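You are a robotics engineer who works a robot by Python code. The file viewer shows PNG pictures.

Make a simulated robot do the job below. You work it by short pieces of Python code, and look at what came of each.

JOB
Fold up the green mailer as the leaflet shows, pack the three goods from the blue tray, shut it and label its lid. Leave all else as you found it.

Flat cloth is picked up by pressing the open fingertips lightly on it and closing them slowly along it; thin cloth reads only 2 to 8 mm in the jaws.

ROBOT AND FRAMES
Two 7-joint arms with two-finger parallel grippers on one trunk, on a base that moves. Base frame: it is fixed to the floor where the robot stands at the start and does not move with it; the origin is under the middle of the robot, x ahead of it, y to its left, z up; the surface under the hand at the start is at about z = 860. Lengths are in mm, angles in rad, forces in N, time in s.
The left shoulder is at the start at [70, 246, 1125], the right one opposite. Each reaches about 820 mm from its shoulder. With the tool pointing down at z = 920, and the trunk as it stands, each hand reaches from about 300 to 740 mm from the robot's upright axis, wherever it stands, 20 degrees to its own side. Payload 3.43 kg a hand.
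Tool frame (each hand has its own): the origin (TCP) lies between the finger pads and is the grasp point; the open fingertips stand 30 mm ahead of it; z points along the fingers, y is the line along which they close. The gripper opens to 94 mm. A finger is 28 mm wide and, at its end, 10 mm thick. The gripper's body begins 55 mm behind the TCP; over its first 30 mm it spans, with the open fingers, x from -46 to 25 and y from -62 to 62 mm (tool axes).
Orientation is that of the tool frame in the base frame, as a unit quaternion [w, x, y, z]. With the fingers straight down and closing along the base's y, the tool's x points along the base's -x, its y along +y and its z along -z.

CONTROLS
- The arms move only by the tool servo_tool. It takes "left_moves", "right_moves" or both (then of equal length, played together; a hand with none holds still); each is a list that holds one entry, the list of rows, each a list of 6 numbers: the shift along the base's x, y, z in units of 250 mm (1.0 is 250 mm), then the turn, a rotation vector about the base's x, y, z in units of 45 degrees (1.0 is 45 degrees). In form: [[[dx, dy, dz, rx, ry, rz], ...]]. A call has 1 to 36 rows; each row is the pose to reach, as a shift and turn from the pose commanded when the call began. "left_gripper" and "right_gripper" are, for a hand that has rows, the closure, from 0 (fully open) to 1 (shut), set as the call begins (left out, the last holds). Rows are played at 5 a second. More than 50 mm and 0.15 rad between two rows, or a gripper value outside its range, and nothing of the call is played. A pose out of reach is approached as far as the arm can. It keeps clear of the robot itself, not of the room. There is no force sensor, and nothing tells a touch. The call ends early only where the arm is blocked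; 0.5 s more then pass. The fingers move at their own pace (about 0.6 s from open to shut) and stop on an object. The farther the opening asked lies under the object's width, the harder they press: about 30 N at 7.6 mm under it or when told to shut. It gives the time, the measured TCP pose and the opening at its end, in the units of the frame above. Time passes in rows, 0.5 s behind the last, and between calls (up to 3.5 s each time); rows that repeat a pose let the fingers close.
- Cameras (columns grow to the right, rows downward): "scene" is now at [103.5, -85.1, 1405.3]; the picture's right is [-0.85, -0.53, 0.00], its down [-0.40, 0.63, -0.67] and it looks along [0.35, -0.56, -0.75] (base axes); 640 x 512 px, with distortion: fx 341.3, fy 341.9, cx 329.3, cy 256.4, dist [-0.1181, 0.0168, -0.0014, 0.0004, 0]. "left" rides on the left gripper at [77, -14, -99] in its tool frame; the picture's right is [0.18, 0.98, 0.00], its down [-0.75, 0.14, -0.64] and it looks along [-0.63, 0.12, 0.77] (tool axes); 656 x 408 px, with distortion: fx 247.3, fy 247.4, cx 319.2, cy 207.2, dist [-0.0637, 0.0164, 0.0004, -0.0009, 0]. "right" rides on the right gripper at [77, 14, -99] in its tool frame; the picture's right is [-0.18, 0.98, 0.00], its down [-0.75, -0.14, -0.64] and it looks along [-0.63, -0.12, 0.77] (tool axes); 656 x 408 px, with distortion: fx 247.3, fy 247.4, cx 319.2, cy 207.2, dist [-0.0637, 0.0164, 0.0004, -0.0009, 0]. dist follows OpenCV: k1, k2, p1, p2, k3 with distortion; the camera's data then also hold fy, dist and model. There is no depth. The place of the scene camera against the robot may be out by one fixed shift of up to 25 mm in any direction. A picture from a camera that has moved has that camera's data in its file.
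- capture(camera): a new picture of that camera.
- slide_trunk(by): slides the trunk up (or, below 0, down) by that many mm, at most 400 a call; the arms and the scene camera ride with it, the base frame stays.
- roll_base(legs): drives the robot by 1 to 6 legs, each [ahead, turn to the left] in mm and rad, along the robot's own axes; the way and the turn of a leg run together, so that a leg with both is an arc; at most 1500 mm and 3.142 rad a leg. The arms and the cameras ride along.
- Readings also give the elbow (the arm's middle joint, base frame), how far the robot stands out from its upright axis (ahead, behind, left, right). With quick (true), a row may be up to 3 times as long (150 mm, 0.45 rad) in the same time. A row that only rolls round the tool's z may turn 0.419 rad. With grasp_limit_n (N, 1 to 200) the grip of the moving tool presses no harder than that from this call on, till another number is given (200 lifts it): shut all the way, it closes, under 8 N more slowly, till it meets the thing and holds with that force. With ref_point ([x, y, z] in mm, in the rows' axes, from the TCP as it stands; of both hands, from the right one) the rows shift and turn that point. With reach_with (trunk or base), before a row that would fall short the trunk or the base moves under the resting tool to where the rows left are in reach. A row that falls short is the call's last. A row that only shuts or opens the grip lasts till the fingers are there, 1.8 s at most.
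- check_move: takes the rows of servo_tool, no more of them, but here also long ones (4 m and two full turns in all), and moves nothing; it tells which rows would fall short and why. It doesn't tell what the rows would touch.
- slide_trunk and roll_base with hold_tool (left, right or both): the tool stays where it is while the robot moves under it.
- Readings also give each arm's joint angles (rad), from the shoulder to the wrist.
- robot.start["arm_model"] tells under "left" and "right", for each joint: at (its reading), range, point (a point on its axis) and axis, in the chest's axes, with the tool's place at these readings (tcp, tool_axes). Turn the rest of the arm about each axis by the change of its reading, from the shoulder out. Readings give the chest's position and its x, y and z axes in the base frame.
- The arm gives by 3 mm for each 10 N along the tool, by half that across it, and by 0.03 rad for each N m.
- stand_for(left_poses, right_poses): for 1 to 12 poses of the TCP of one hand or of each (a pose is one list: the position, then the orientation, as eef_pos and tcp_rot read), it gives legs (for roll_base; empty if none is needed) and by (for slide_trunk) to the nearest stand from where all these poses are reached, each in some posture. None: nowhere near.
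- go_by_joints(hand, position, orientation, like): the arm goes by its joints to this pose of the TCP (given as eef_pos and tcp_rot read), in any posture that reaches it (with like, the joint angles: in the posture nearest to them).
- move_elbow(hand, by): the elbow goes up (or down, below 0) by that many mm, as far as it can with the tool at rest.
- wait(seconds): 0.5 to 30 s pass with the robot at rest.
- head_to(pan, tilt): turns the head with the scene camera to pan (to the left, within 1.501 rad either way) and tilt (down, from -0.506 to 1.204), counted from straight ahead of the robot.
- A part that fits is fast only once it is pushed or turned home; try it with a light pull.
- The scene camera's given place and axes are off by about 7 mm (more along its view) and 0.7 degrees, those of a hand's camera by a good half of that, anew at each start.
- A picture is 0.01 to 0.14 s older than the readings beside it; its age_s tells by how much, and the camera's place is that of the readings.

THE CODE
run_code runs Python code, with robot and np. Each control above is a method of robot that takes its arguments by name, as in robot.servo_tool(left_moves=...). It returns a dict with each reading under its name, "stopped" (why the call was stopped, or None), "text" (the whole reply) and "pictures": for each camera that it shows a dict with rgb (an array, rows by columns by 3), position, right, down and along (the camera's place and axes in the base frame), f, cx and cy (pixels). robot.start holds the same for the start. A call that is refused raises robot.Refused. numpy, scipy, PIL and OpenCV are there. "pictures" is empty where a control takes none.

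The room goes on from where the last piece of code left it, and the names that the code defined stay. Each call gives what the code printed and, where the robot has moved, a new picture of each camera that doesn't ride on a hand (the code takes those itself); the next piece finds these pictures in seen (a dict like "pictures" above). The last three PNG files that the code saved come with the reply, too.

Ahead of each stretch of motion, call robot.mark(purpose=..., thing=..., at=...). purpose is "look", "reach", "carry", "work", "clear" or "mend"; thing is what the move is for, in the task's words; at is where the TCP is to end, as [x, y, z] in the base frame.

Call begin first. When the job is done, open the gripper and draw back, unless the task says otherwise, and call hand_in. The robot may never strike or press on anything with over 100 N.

Request:
begin()

```text
The code runs in /workdir/runs/start0.
time_s: 0.0
left_eef_pos: [567.2, -57.3, 1068.4]
left_tcp_rot: [0.0, 0.0, 1.0, 0.0]
left_finger_gap: 94.0
left_joint angles: [2.244, -0.316, 0.597, 0.822, 0.234, -1.703, 1.175]
left_elbow: [295.4, 140.3, 1277.8]
right_eef_pos: [369.2, -401.8, 1021.7]
right_tcp_rot: [0.0, 0.0, 1.0, 0.0]
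right_finger_gap: 94.3
right_joint angles: [2.95, -0.061, -0.531, 2.166, 0.461, -0.99, -0.382]
right_elbow: [148.5, -245.5, 1405.8]
trunk travel left (down, up): [-705.0, 135.0]
robot x, y, heading: [-1.2, 3.1, 0.006]
stands out: [624.0, 272.0, 315.0, 464.0]
chest position: [0.2, -0.6, 1130.5]
chest axes: [[1.0, 0.0, 0.0], [0.0, 1.0, -0.0001], [0.0, 0.0001, 1.0]]
head pan, tilt: [-1.011, 0.843]
at 0 s; pictures: scene
```

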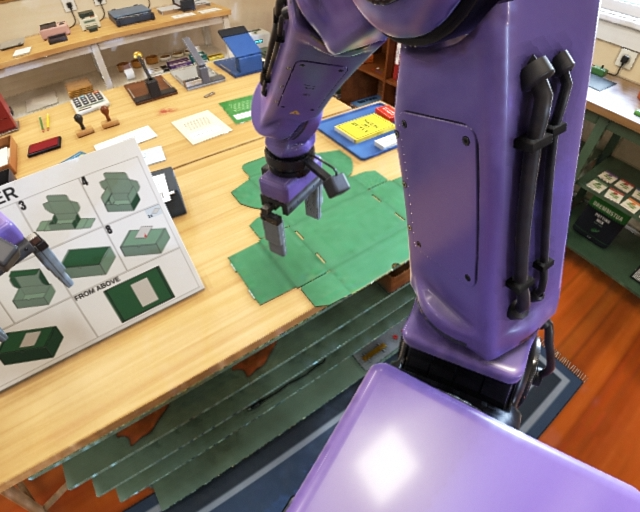

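```python
import numpy as np, cv2, json
from PIL import Image
print(robot.start.keys())
print({k:v for k,v in robot.start.items() if k not in ('pictures','text')})
P={}
for c in ['scene','left','right']:
    r=robot.capture(camera=c)
    p=r['pictures'][c]; P[c]=p
    print(c,{k:v for k,v in p.items() if k!='rgb'})
    Image.fromarray(p['rgb']).resize((p['rgb'].shape[1]*2,p['rgb'].shape[0]*2),Image.LANCZOS).save(f'{c}.png')
```

```text
dict_keys(['stopped', 'text', 'time_s', 'left_eef_pos', 'left_tcp_rot', 'left_finger_gap', 'left_joint angles', 'left_elbow', 'right_eef_pos', 'right_tcp_rot', 'right_finger_gap', 'right_joint angles', 'right_elbow', 'trunk travel left (down, up)', 'robot x, y, heading', 'stands out', 'chest position', 'chest axes', 'head pan, tilt', 'pictures', 'arm_model'])
{'stopped': None, 'time_s': 0.0, 'left_eef_pos': [567.2, -57.3, 1068.4], 'left_tcp_rot': [0.0, 0.0, 1.0, 0.0], 'left_finger_gap': 94.0, 'left_joint angles': [2.244, -0.316, 0.597, 0.822, 0.234, -1.703, 1.175], 'left_elbow': [295.4, 140.3, 1277.8], 'right_eef_pos': [369.2, -401.8, 1021.7], 'right_tcp_rot': [0.0, 0.0, 1.0, 0.0], 'right_finger_gap': 94.3, 'right_joint angles': [2.95, -0.061, -0.531, 2.166, 0.461, -0.99, -0.382], 'right_elbow': [148.5, -245.5, 1405.8], 'trunk travel left (down, up)': [-705.0, 135.0], 'robot x, y, heading': [-1.2, 3.1, 0.006], 'stands out': [624.0, 272.0, 315.0, 464.0], 'chest position': [0.2, -0.6, 1130.5], 'chest axes': [[1.0, 0.0, 0.0], [0.0, 1.0, -0.0001], [0.0, 0.0001, 1.0]], 'head pan, tilt': [-1.011, 0.843], 'arm_model': {'left': {'at': [2.24397, -0.3166, 0.59673, 0.82222, 0.23318, -1.70344, 1.1753], 'range': [[-1.15192, 2.96706], [-0.40143, 2.56563], [-2.56563, 2.56563], [0.03491, 2.51327], [-2.86234, 2.86234], [-2.86234, 2.86234], [-3.00197, 3.00197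]], 'point': [[70.0, 177.0, -5.9], [70.0, 246.2, -5.9], [134.5, 219.1, 45.6], [296.4, 140.2, 143.2], [388.7, 79.6, 155.2], [566.8, -57.6, 121.0], [566.9, -57.6, 66.0]], 'axis': [[0.0, -1.0, -0.0001], [-0.6235, -0.0001, 0.7819], [-0.743, 0.3115, -0.5924], [0.5517, 0.7861, -0.2787], [-0.7832, 0.6032, 0.1507], [-0.7993, -0.3335, 0.4999], [-0.0004, 0.0001, 1.0]], 'slides': [False, False, False, False, False, False, False], 'tcp': [566.9, -57.6, -69.0], 'tool_axes': [[-1.0, 0.0001, -0.0004], [0.0001, 1.0, -0.0001], [0.0004, -0.0001, -1.0]]}, 'right': {'at': [2.95013, -0.06021, -0.52971, 2.16683, 0.46129, -0.99047, -0.38153], 'range': [[-1.15192, 2.96706], [-0.40143, 2.56563], [-2.56563, 2.56563], [0.03491, 2.51327], [-2.86234, 2.86234], [-2.86234, 2.86234], [-3.00197, 3.00197]], 'point': [[70.0, -177.2, -5.9], [70.0, -246.4, -5.9], [86.5, -241.1, 79.2], [150.3, -243.9, 273.8], [233.3, -299.1, 224.9], [369.6, -401.7, 74.5], [369.6, -401.7, 19.5]], 'axis': [[0.0, -1.0, -0.0001], [0.9817, 0.0, -0.1902], [0.1899, 0.0601, 0.98], [0.4862, 0.8614, -0.1471], [0.5993, -0.4512, -0.6613], [-0.3224, -0.8037, -0.5002], [0.0001, 0.0, -1.0]], 'slides': [False, False, False, False, False, False, False], 'tcp': [369.6, -401.7, -115.5], 'tool_axes': [[-1.0, 0.0001, -0.0001], [0.0001, 1.0, 0.0], [0.0001, 0.0, -1.0]]}}}
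scene {'position': array([ 103.5,  -85.1, 1405.3]), 'right': array([-0.8469, -0.5318,  0.    ]), 'down': array([-0.3968,  0.6318, -0.6658]), 'along': array([ 0.3541, -0.5639, -0.7461]), 'f': 341.3, 'cx': 329.3, 'cy': 256.4, 'fy': 341.9, 'dist': array([-0.1181,  0.0168, -0.0014,  0.0004,  0.    ]), 'model': 'radial', 'age_s': 0.038}
left {'position': array([ 489.8,  -72.9, 1167.7]), 'right': array([-1.840e-01,  9.829e-01, -8.000e-04]), 'down': array([0.7537, 0.1417, 0.6418]), 'along': array([ 0.6309,  0.1174, -0.7669]), 'f': 247.3, 'cx': 319.2, 'cy': 207.2, 'fy': 247.4, 'dist': array([-0.0637,  0.0164,  0.0004, -0.0009,  0.    ]), 'model': 'radial', 'age_s': 0.025}
right {'position': array([ 292.8, -386.2, 1119.2]), 'right': array([0.1853, 0.9827, 0.0011]), 'down': array([ 0.7536, -0.1428,  0.6416]), 'along': array([ 0.6307, -0.118 , -0.767 ]), 'f': 247.3, 'cx': 319.2, 'cy': 207.2, 'fy': 247.4, 'dist': array([-0.0637,  0.0164,  0.0004, -0.0009,  0.    ]), 'model': 'radial', 'age_s': 0.053}
at 0 s; pictures: scene.png, left.png, right.png
```

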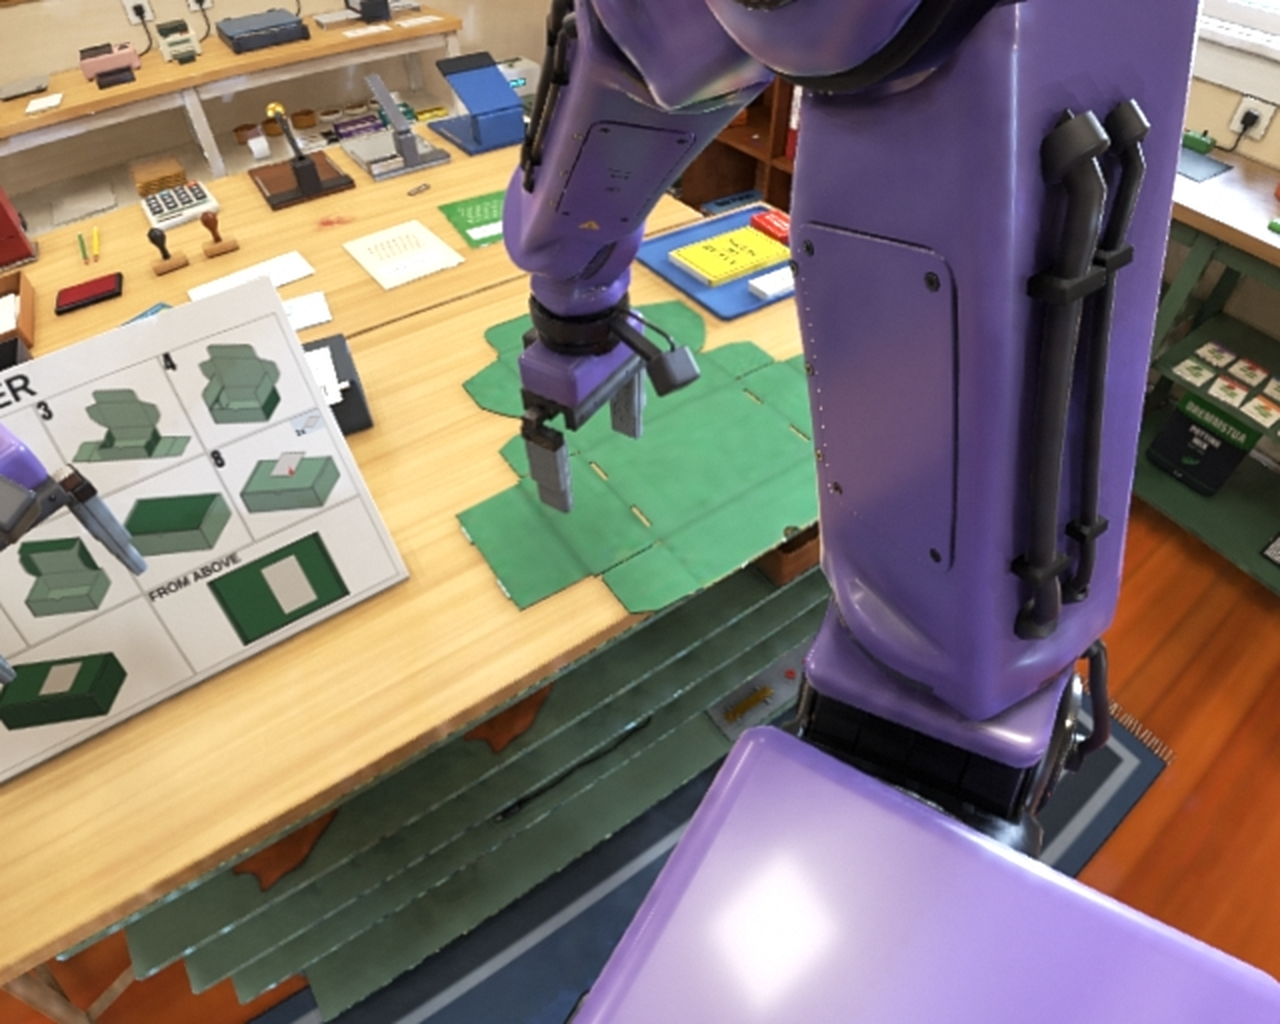

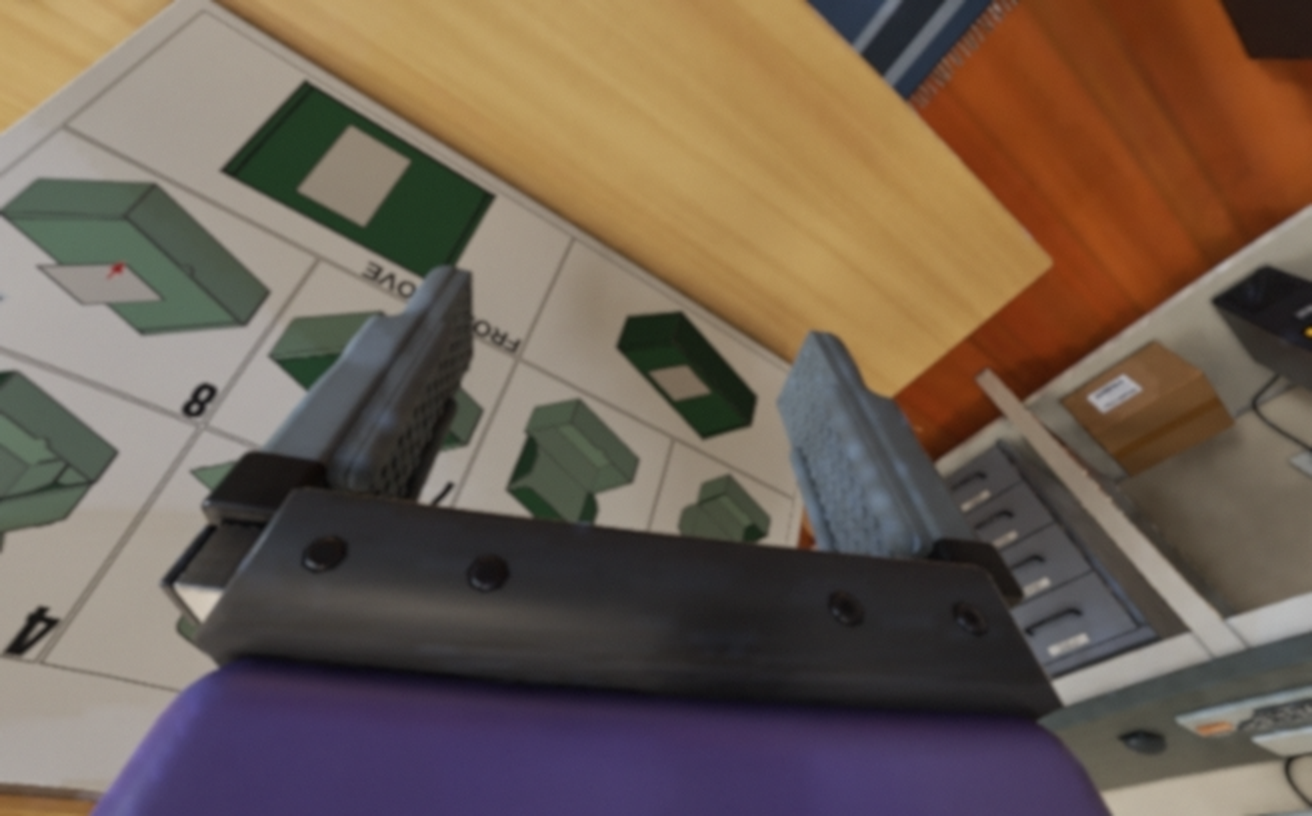

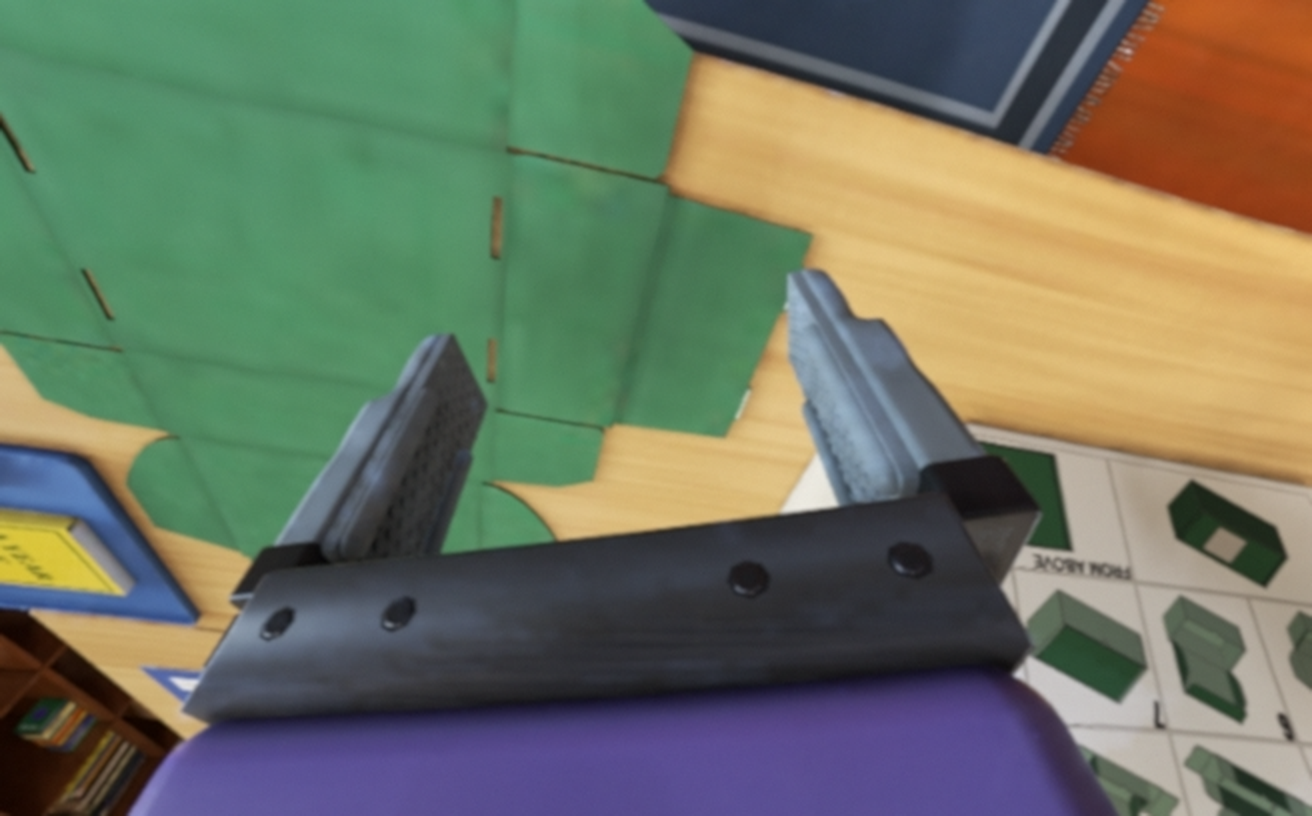

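```python
import numpy as np, cv2
from scipy.spatial.transform import Rotation as Rot
def Kd(p):
    return np.array([[p['f'],0,p['cx']],[0,p.get('fy',p['f']),p['cy']],[0,0,1.]]), np.array(p.get('dist',np.zeros(5)),float)
def Rc(p): return np.array([p['right'],p['down'],p['along']],float)
def ray(p,u,v):
    K,d=Kd(p)
    n=cv2.undistortPointsIter(np.array([[[u,v]]],float),K,d,None,None,(cv2.TERM_CRITERIA_COUNT|cv2.TERM_CRITERIA_EPS,100,1e-9))[0,0]
    r=Rc(p).T@np.array([n[0],n[1],1.]); return r/np.linalg.norm(r)
def onz(p,u,v,z):
    r=ray(p,u,v); o=np.array(p['position'],float); return o+r*(z-o[2])/r[2]
def proj(p,X):
    X=np.asarray(X,float); sh=X.shape[:-1]
    c=(X.reshape(-1,3)-p['position'])@Rc(p).T
    K,d=Kd(p)
    z=np.where(c[:,2]>1e-3,c[:,2],np.nan)
    x=c[:,0]/z;y=c[:,1]/z;r2=x*x+y*y
    k=1+d[0]*r2+d[1]*r2**2+d[4]*r2**3
    xd=x*k+2*d[2]*x*y+d[3]*(r2+2*x*x); yd=y*k+d[2]*(r2+2*y*y)+2*d[3]*x*y
    uv=np.stack([K[0,0]*xd+K[0,2],K[1,1]*yd+K[1,2]],-1)
    uv[r2>4.5]=np.nan
    return uv.reshape(sh+(2,))
def tri(obs):
    A=np.zeros((3,3));b=np.zeros(3)
    for p,u,v in obs:
        r=ray(p,u,v);M=np.eye(3)-np.outer(r,r);A+=M;b+=M@np.array(p['position'])
    X=np.linalg.solve(A,b)
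    return X,[np.linalg.norm(np.cross(X-p['position'],ray(p,u,v))) for p,u,v in obs]
def ortho(p,z,x0,x1,y0,y1,s=1.0,grid=100):
    xs=np.arange(x1,x0,-1/s); ys=np.arange(y1,y0,-1/s)
    X,Y=np.meshgrid(xs,ys,indexing='ij')
    uv=np.nan_to_num(proj(p,np.stack([X,Y,np.full_like(X,z)],-1)),nan=-10).astype(np.float32)
    im=cv2.remap(p['rgb'],uv[...,0],uv[...,1],cv2.INTER_CUBIC).copy()
    if grid:
        for x in range(int(np.ceil(x0/grid))*grid,int(x1),grid):
            r=int((x1-x)*s); cv2.line(im,(0,r),(im.shape[1],r),(255,255,255),1); cv2.putText(im,f'x{x}',(2,r-2),0,0.45,(255,0,0),1)
        for y in range(int(np.ceil(y0/grid))*grid,int(y1),grid):
            c=int((y1-y)*s); cv2.line(im,(c,0),(c,im.shape[0]),(255,255,255),1); cv2.putText(im,f'y{y}',(c+2,12),0,0.45,(255,0,0),1)
    return im
def save(im,n,k=1):
    I=Image.fromarray(im)
    if k!=1: I=I.resize((int(I.width*k),int(I.height*k)),Image.LANCZOS)
    I.save(n)
def crop(p,u0,v0,u1,v1,n,k=4):
    save(p['rgb'][v0:v1,u0:u1],n,k)
save(ortho(P['scene'],860,-200,900,-1100,200,0.9),'o1.png')
save(ortho(P['right'],860,-200,900,-1100,200,0.9),'o2.png')
crop(P['scene'],0,130,220,400,'c.png',4)
```

```text
at 0 s; pictures: o1.png, o2.png, c.png
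```

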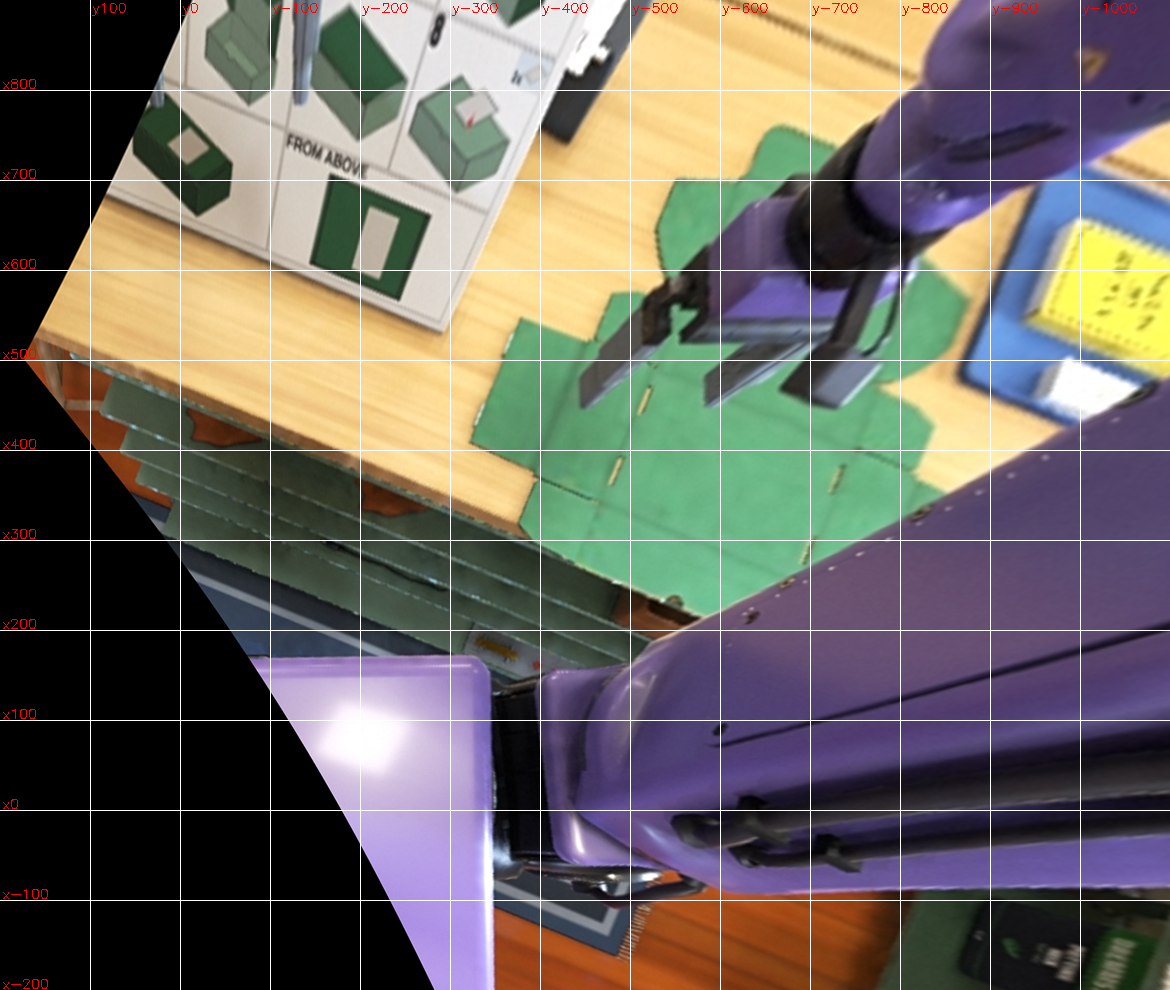

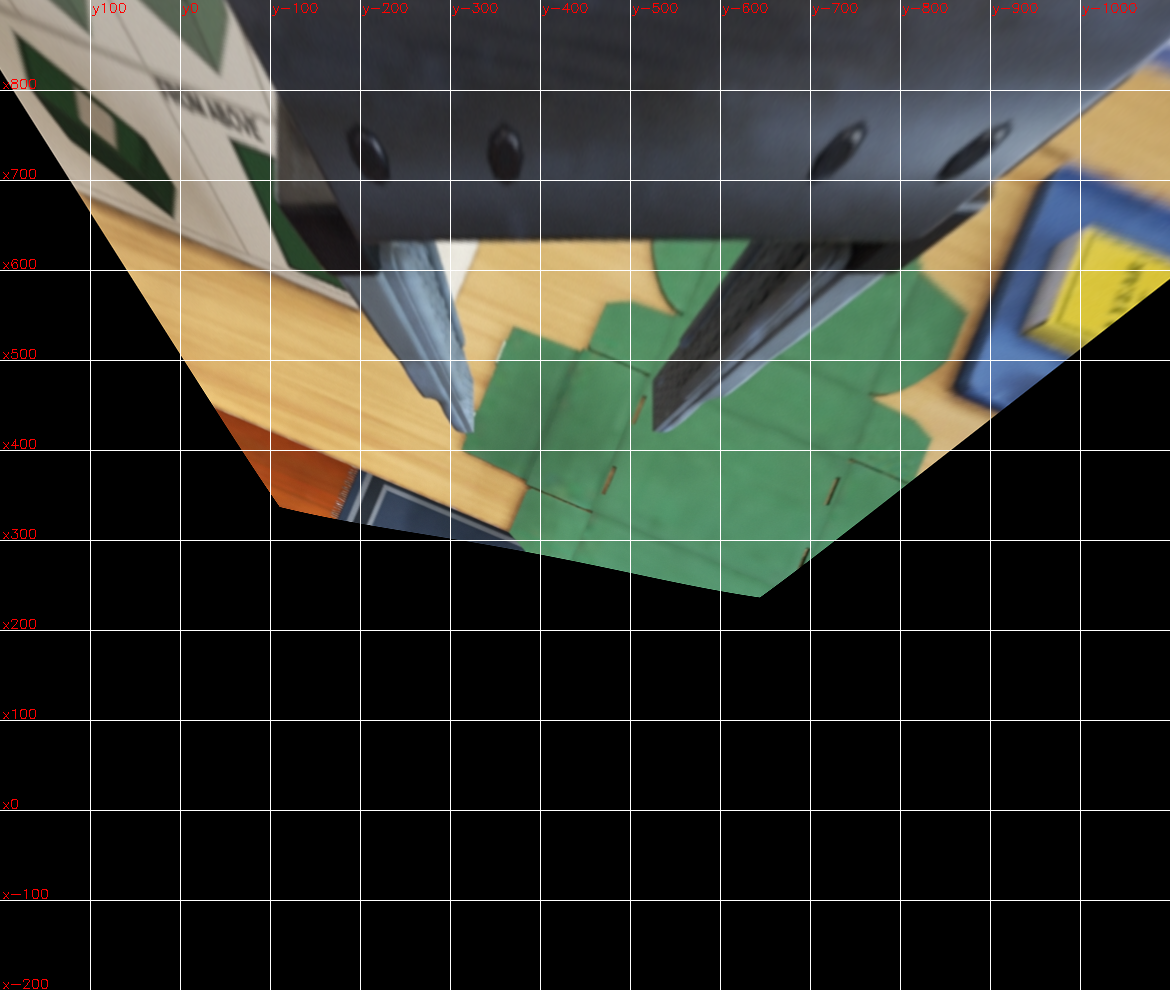

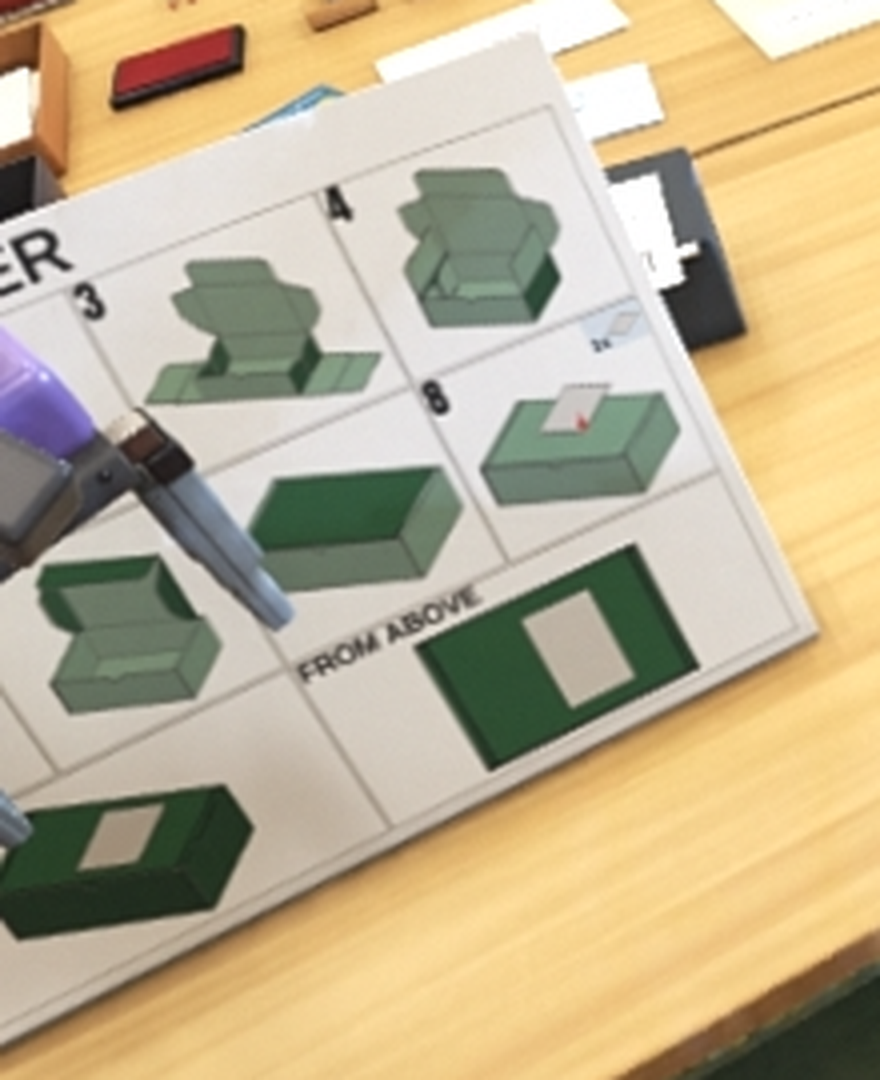

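```python
robot.mark(purpose="look",thing="leaflet",at=[567,-57,1068])
r=robot.head_to(pan=-0.1,tilt=0.72)
p=robot.capture(camera='scene')['pictures']['scene']; P['leaf']=p
save(p['rgb'],'s.png',2)
```

```text
at 2 s; pictures: scene, s.png
```

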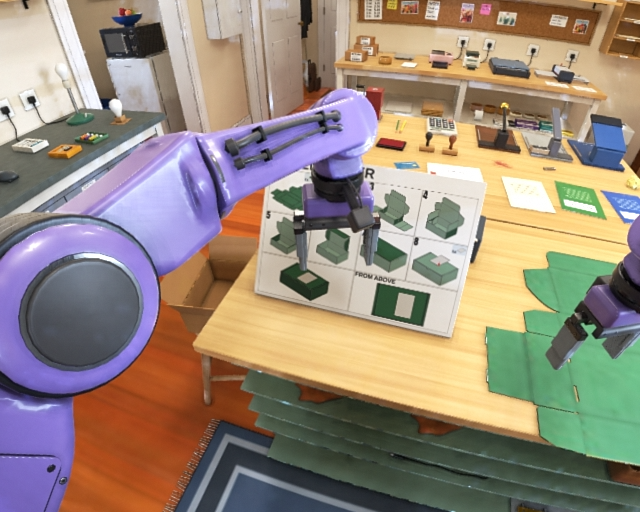

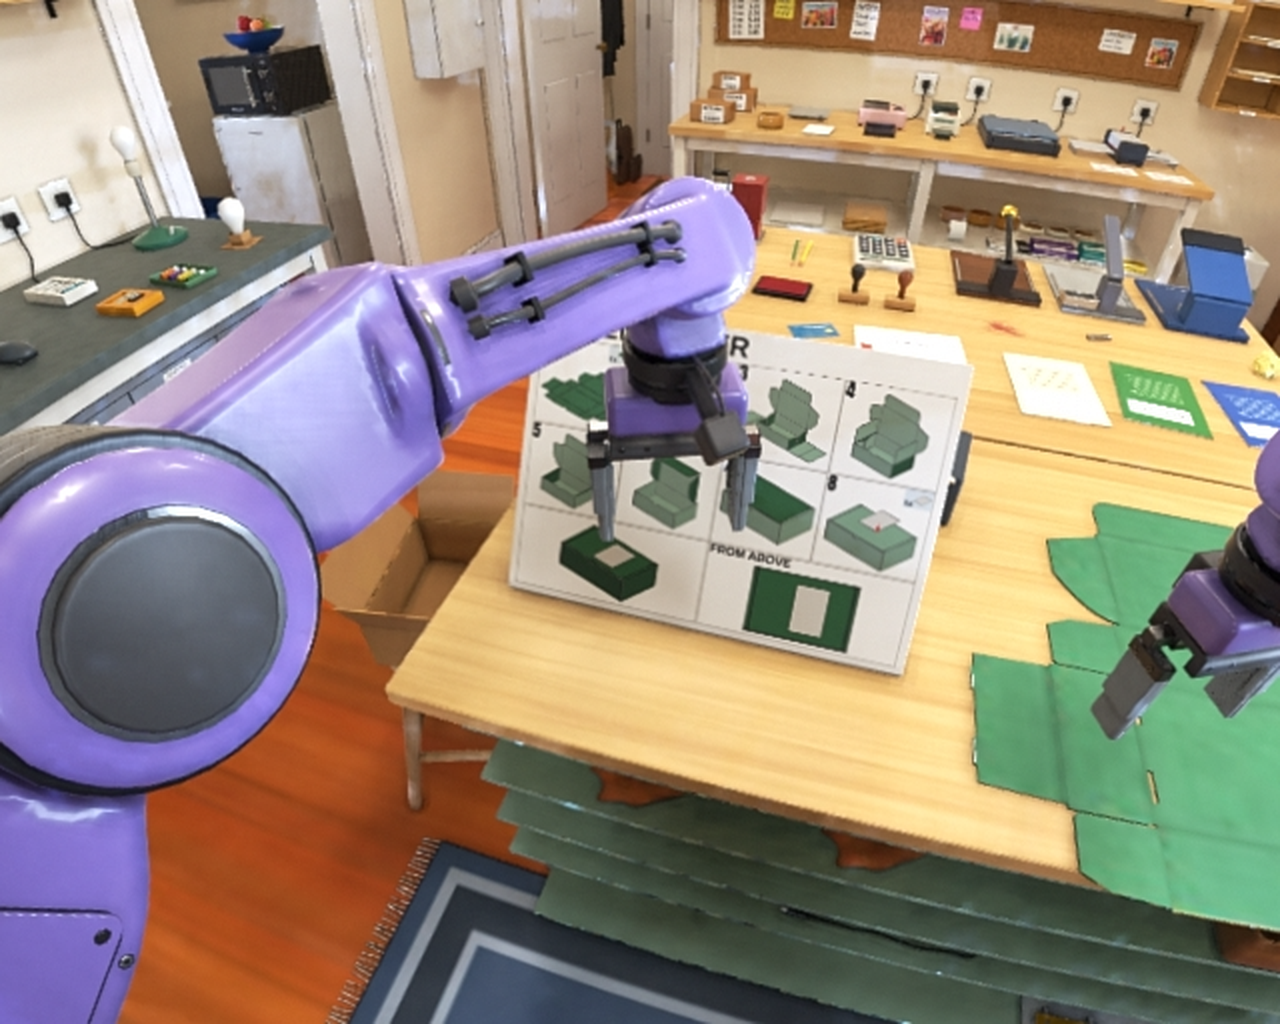

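```python
from scipy.spatial.transform import Slerp
def q2R(q): return Rot.from_quat([q[1],q[2],q[3],q[0]])
def R2q(R):
    q=R.as_quat(); return [float(q[3]),float(q[0]),float(q[1]),float(q[2])]
CMD={}; LAST={}
def sync(r,hands=('left','right')):
    for h in hands: CMD[h]=(np.array(r[h+'_eef_pos'],float),q2R(r[h+'_tcp_rot']))
    LAST.update(r)
sync(r)
def rows_for(h,poses):
    p0,R0=CMD[h]
    return [[float(v) for v in np.r_[(p-p0)/250,(R*R0.inv()).as_rotvec()/(np.pi/4)]] for p,R in poses]
def seg(a,b,step=40,astep=0.13,n=None):
    d=np.linalg.norm(b[0]-a[0]); rv=(b[1]*a[1].inv()).as_rotvec()
    if n is None: n=max(1,int(np.ceil(max(d/step,np.linalg.norm(rv)/astep))))
    return [(a[0]+(b[0]-a[0])*t,Rot.from_rotvec(rv*t)*a[1]) for t in np.arange(1,n+1)/n]
tgt=(np.array([400,270,1090.]),CMD['left'][1])
rows=rows_for('left',seg(CMD['left'],tgt))
print(robot.check_move(left_moves=[rows])['text'])
robot.mark(purpose="look",thing="leaflet",at=list(map(float,tgt[0])))
r=robot.servo_tool(left_moves=[rows]); print(r['text']); sync(r)
p=robot.capture(camera='scene')['pictures']['scene']; P['leaf2']=p
crop(p,245,145,500,345,'c.png',5)
```

```text
every row is in reach
time_s: 5.3
left_eef_pos: [398.5, 273.5, 1088.6]
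left_tcp_rot: [0.0, 0.0, 1.0, -0.001]
left_finger_gap: 94.0
left_joint angles: [2.964, 0.932, 0.463, 2.112, -0.389, -1.721, 1.23]
left_elbow: [126.5, 469.5, 1301.2]
right_eef_pos: [369.7, -400.0, 1026.6]
right_tcp_rot: [0.0, 0.0, 1.0, 0.0]
right_finger_gap: 94.3
right_joint angles: [2.962, -0.066, -0.531, 2.162, 0.464, -1.012, -0.372]
right_elbow: [147.2, -243.2, 1404.5]
left joints allow a turn about the tool's z of: [4.712, -1.745]
trunk travel left (down, up): [-705.0, 135.0]
robot x, y, heading: [-1.2, 3.1, 0.006]
stands out: [454.0, 272.0, 552.0, 463.0]
chest position: [-0.3, 1.5, 1129.3]
chest axes: [[1.0, 0.0, 0.0003], [0.0, 1.0, -0.0006], [-0.0003, 0.0006, 1.0]]
head pan, tilt: [-0.101, 0.721]
at 5 s; pictures: scene, c.png
```

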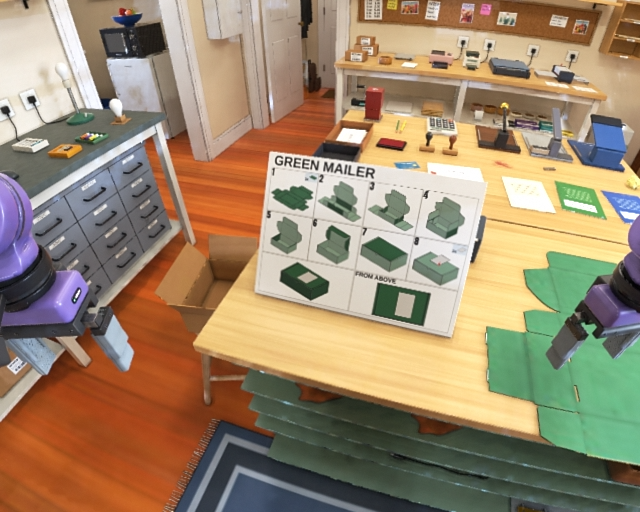

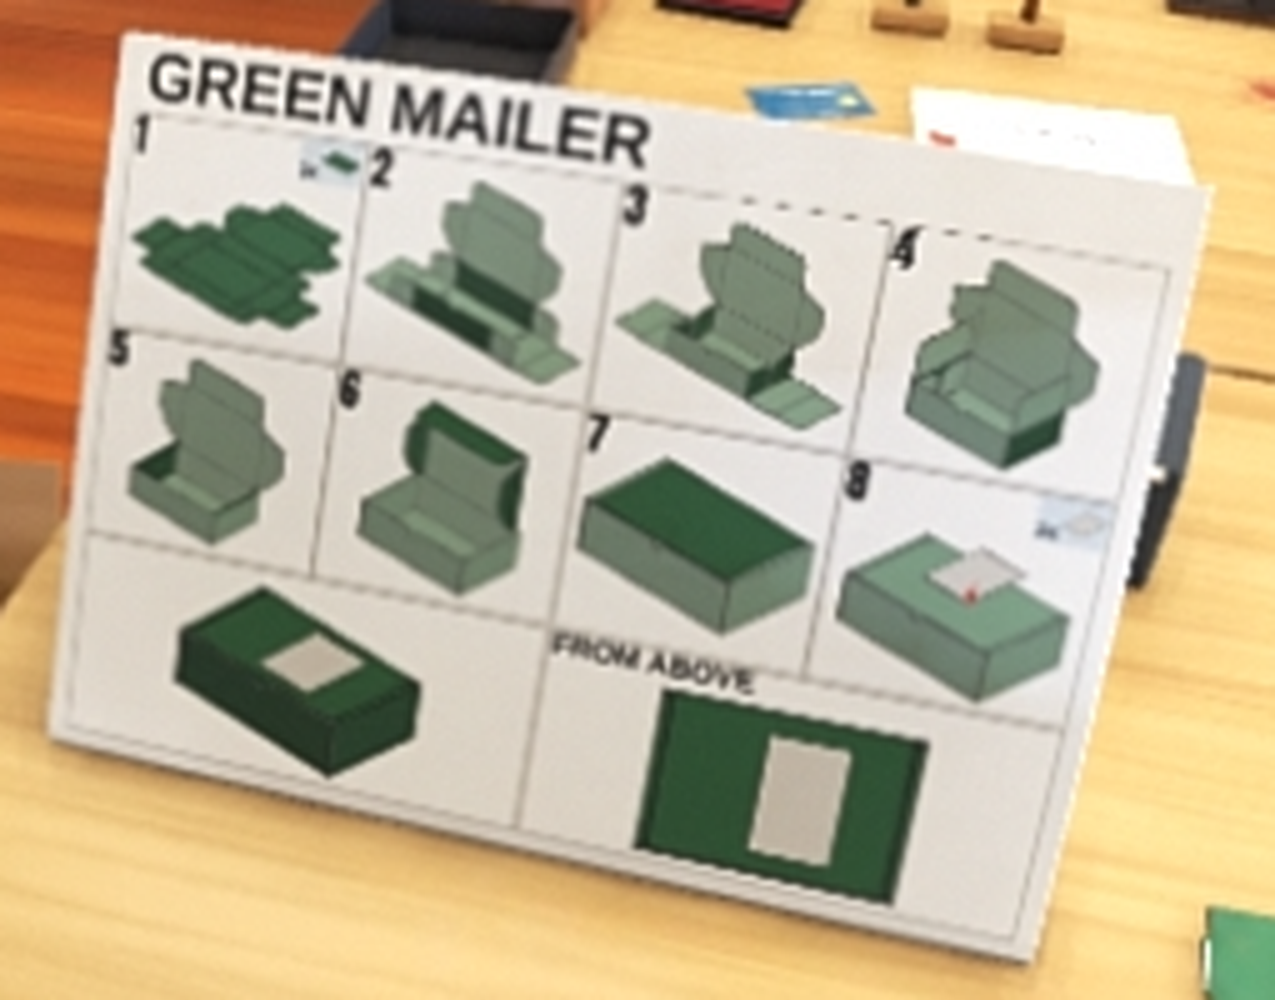

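```python
def cap(c,n=1):
    ps=[robot.capture(camera=c) for _ in range(n)]
    LAST.update({k:v for k,v in ps[-1].items() if k!='pictures'})
    p=dict(ps[-1]['pictures'][c]); p['rgb']=np.mean([q['pictures'][c]['rgb'] for q in ps],0).round().astype(np.uint8); return p
p=cap('scene',4); P['leaf2']=p
print(LAST['text'])
cs=np.array([[125,35],[1213,187],[1032,958],[50,738]])/5+[245,145]-0.4
bl=onz(p,*cs[3],860); br=onz(p,*cs[2],860); print(bl,br,np.linalg.norm(bl-br))
K,d=Kd(p)
n=cv2.undistortPoints(cs.reshape(-1,1,2),K,d)[:,0]
W,H=1500,1080
Hm=cv2.getPerspectiveTransform(np.float32([[0,0],[W,0],[W,H],[0,H]]),np.float32(n))
g=np.stack(np.meshgrid(np.arange(W),np.arange(H)),-1).astype(np.float32)
nn=cv2.perspectiveTransform(g,Hm)
X=np.concatenate([nn,np.ones((H,W,1))],-1)@Rc(p)*100+p['position']
uv=proj(p,X).astype(np.float32)
im=cv2.remap(p['rgb'],uv[...,0],uv[...,1],cv2.INTER_LANCZOS4); save(im,'l.png')
```

```text
taken
[687.1107419  103.44842542 860.        ] [ 526.79130816 -291.11514378  860.        ] 425.89051524044675
at 5 s; pictures: l.png
```

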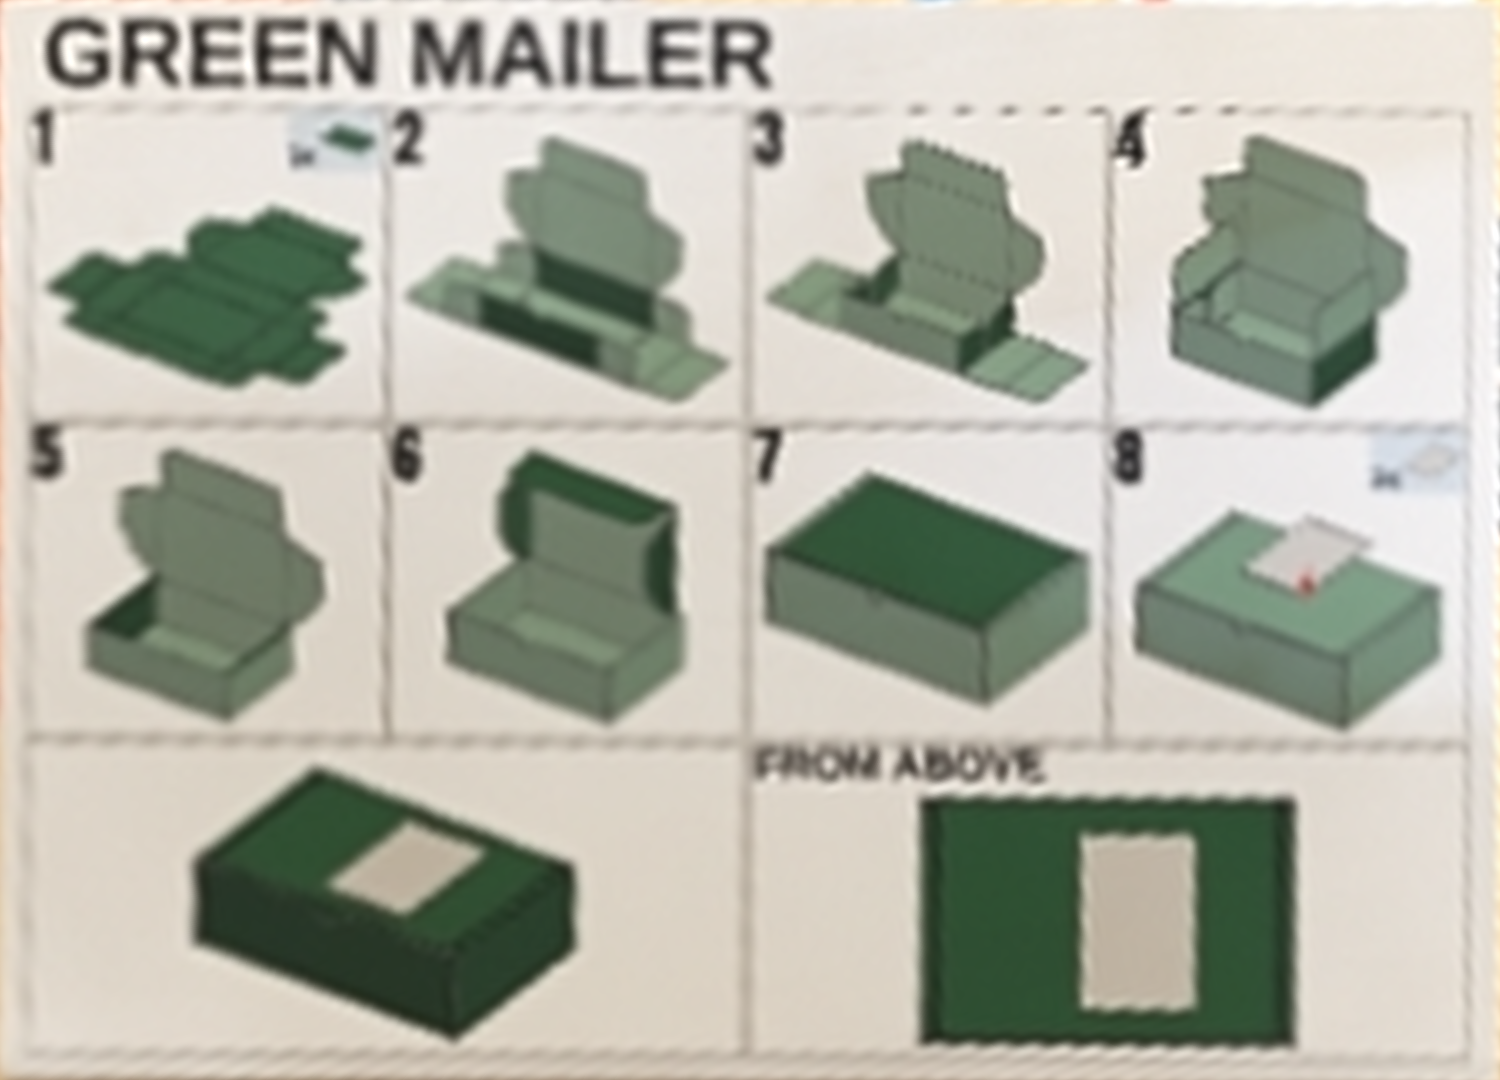

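```python
robot.mark(purpose="look",thing="floor in front of the green mailer",at=[370,-400,1026])
r=robot.head_to(pan=-1.5,tilt=0.95); print(r['text'])
p=cap('scene'); P['floor']=p
save(p['rgb'],'s.png',2)
```

```text
time_s: 7.3
left_eef_pos: [398.5, 273.3, 1088.5]
left_tcp_rot: [0.0, 0.0, 1.0, 0.0]
left_finger_gap: 94.0
left_joint angles: [2.962, 0.932, 0.463, 2.112, -0.391, -1.721, 1.23]
left_elbow: [126.5, 469.5, 1301.2]
right_eef_pos: [369.8, -400.1, 1026.5]
right_tcp_rot: [0.0, 0.0, 1.0, 0.0]
right_finger_gap: 94.3
right_joint angles: [2.962, -0.066, -0.531, 2.162, 0.464, -1.012, -0.372]
right_elbow: [147.2, -243.2, 1404.5]
trunk travel left (down, up): [-705.0, 135.0]
robot x, y, heading: [-1.2, 3.1, 0.006]
stands out: [454.0, 272.0, 552.0, 463.0]
chest position: [-0.2, 1.3, 1129.3]
chest axes: [[1.0, 0.0, 0.0002], [0.0, 1.0, -0.0005], [-0.0002, 0.0005, 1.0]]
head pan, tilt: [-1.497, 0.948]
at 7 s; pictures: scene, s.png
```

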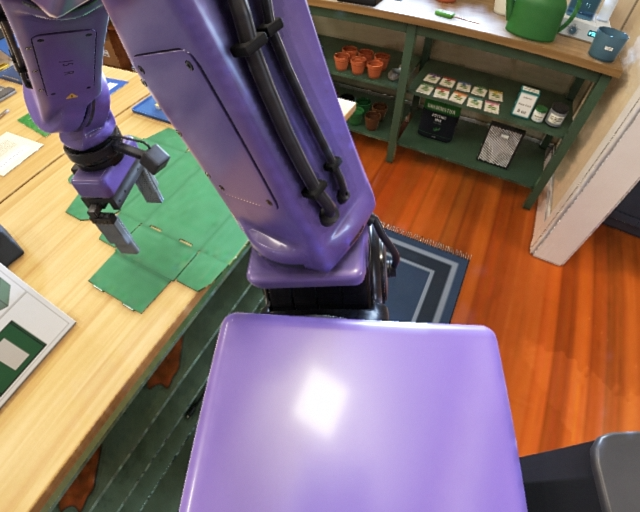

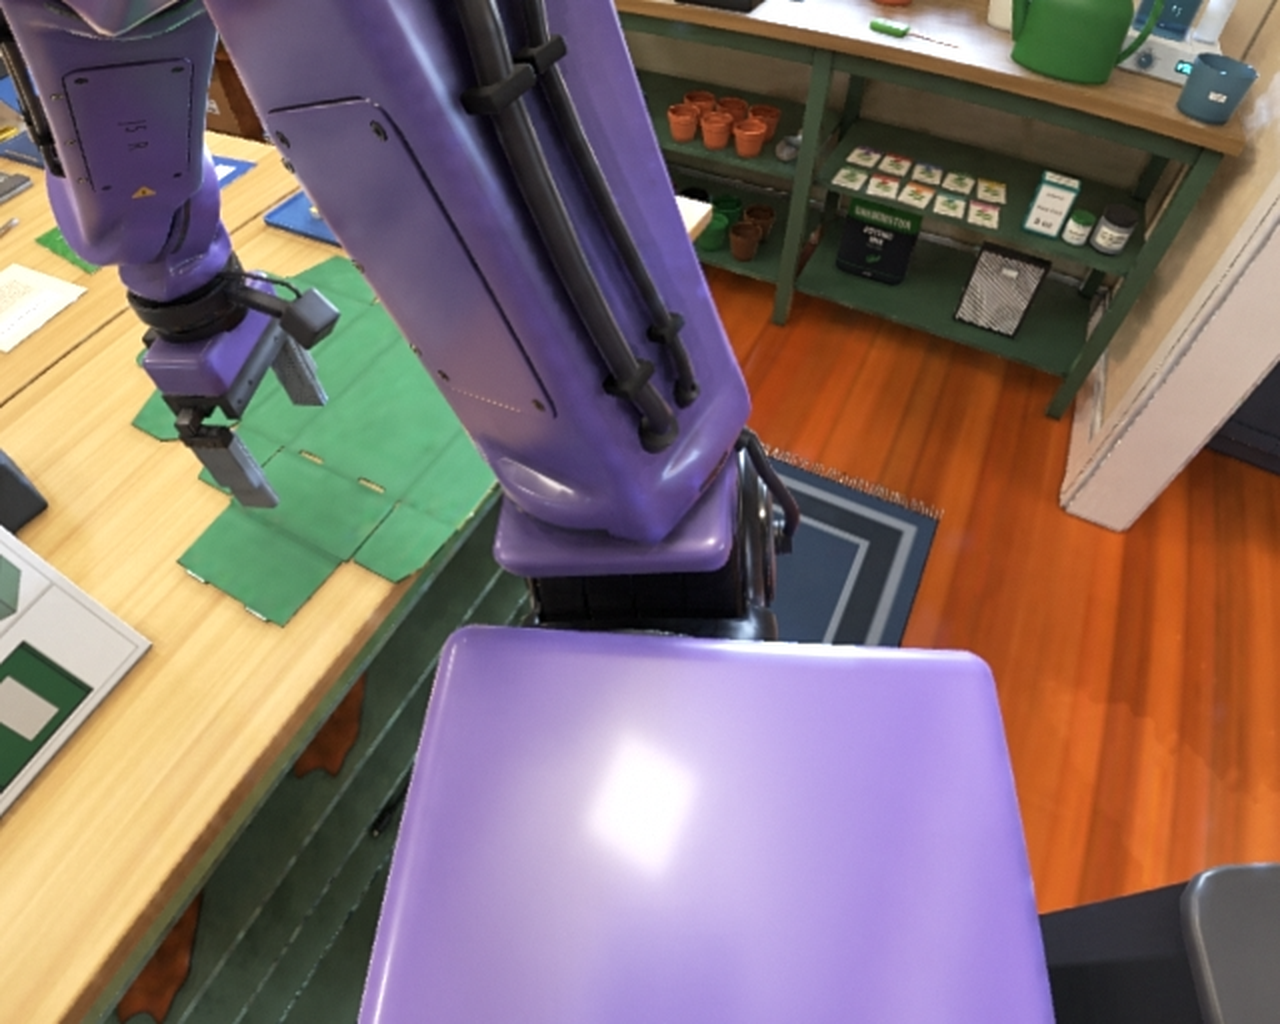

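```python
P['right2']=cap('right',4); P['floor']=cap('scene',4)
class Fr:
    def __init__(s,o,yaw): s.o=np.array(o,float); s.yaw=yaw; s.R=Rot.from_rotvec([0,0,yaw]); s.M=s.R.as_matrix()
    def w(s,X): return np.asarray(X,float)@s.M.T+s.o
    def l(s,X): return (np.asarray(X,float)-s.o)@s.M
T=Fr([377,-595,860],-0.385)
def orthoT(p,F,z,x0,x1,y0,y1,s=1.0,grid=50):
    xs=np.arange(x1,x0,-1/s); ys=np.arange(y1,y0,-1/s)
    X,Y=np.meshgrid(xs,ys,indexing='ij')
    uv=np.nan_to_num(proj(p,F.w(np.stack([X,Y,np.full_like(X,z)],-1))),nan=-10).astype(np.float32)
    im=cv2.remap(p['rgb'],uv[...,0],uv[...,1],cv2.INTER_CUBIC).copy()
    if grid:
        ov=im.copy()
        for x in range(int(np.ceil(x0/grid))*grid,int(x1),grid):
            r=int(round((x1-x)*s)); cv2.line(ov,(0,r),(im.shape[1],r),(255,255,255),1)
        for y in range(int(np.ceil(y0/grid))*grid,int(y1),grid):
            c=int(round((y1-y)*s)); cv2.line(ov,(c,0),(c,im.shape[0]),(255,255,255),1)
        im=cv2.addWeighted(im,0.65,ov,0.35,0)
        for x in range(int(np.ceil(x0/grid))*grid,int(x1),grid):
            r=int((x1-x)*s); cv2.putText(im,f'{x}',(2,r-2),0,0.45,(255,0,0),1)
        for y in range(int(np.ceil(y0/grid))*grid,int(y1),grid):
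            c=int((y1-y)*s); cv2.putText(im,f'{y}',(c+2,12),0,0.45,(255,0,0),1)
    return im
save(orthoT(P['right2'],T,3,-200,450,-350,350,2),'o1.png')
save(orthoT(P['scene'],T,3,-200,450,-350,350,2),'o2.png')
save(orthoT(P['leaf2'],T,3,-200,450,-350,350,2),'o3.png')
```

```text
at 7 s; pictures: o1.png, o2.png, o3.png
```

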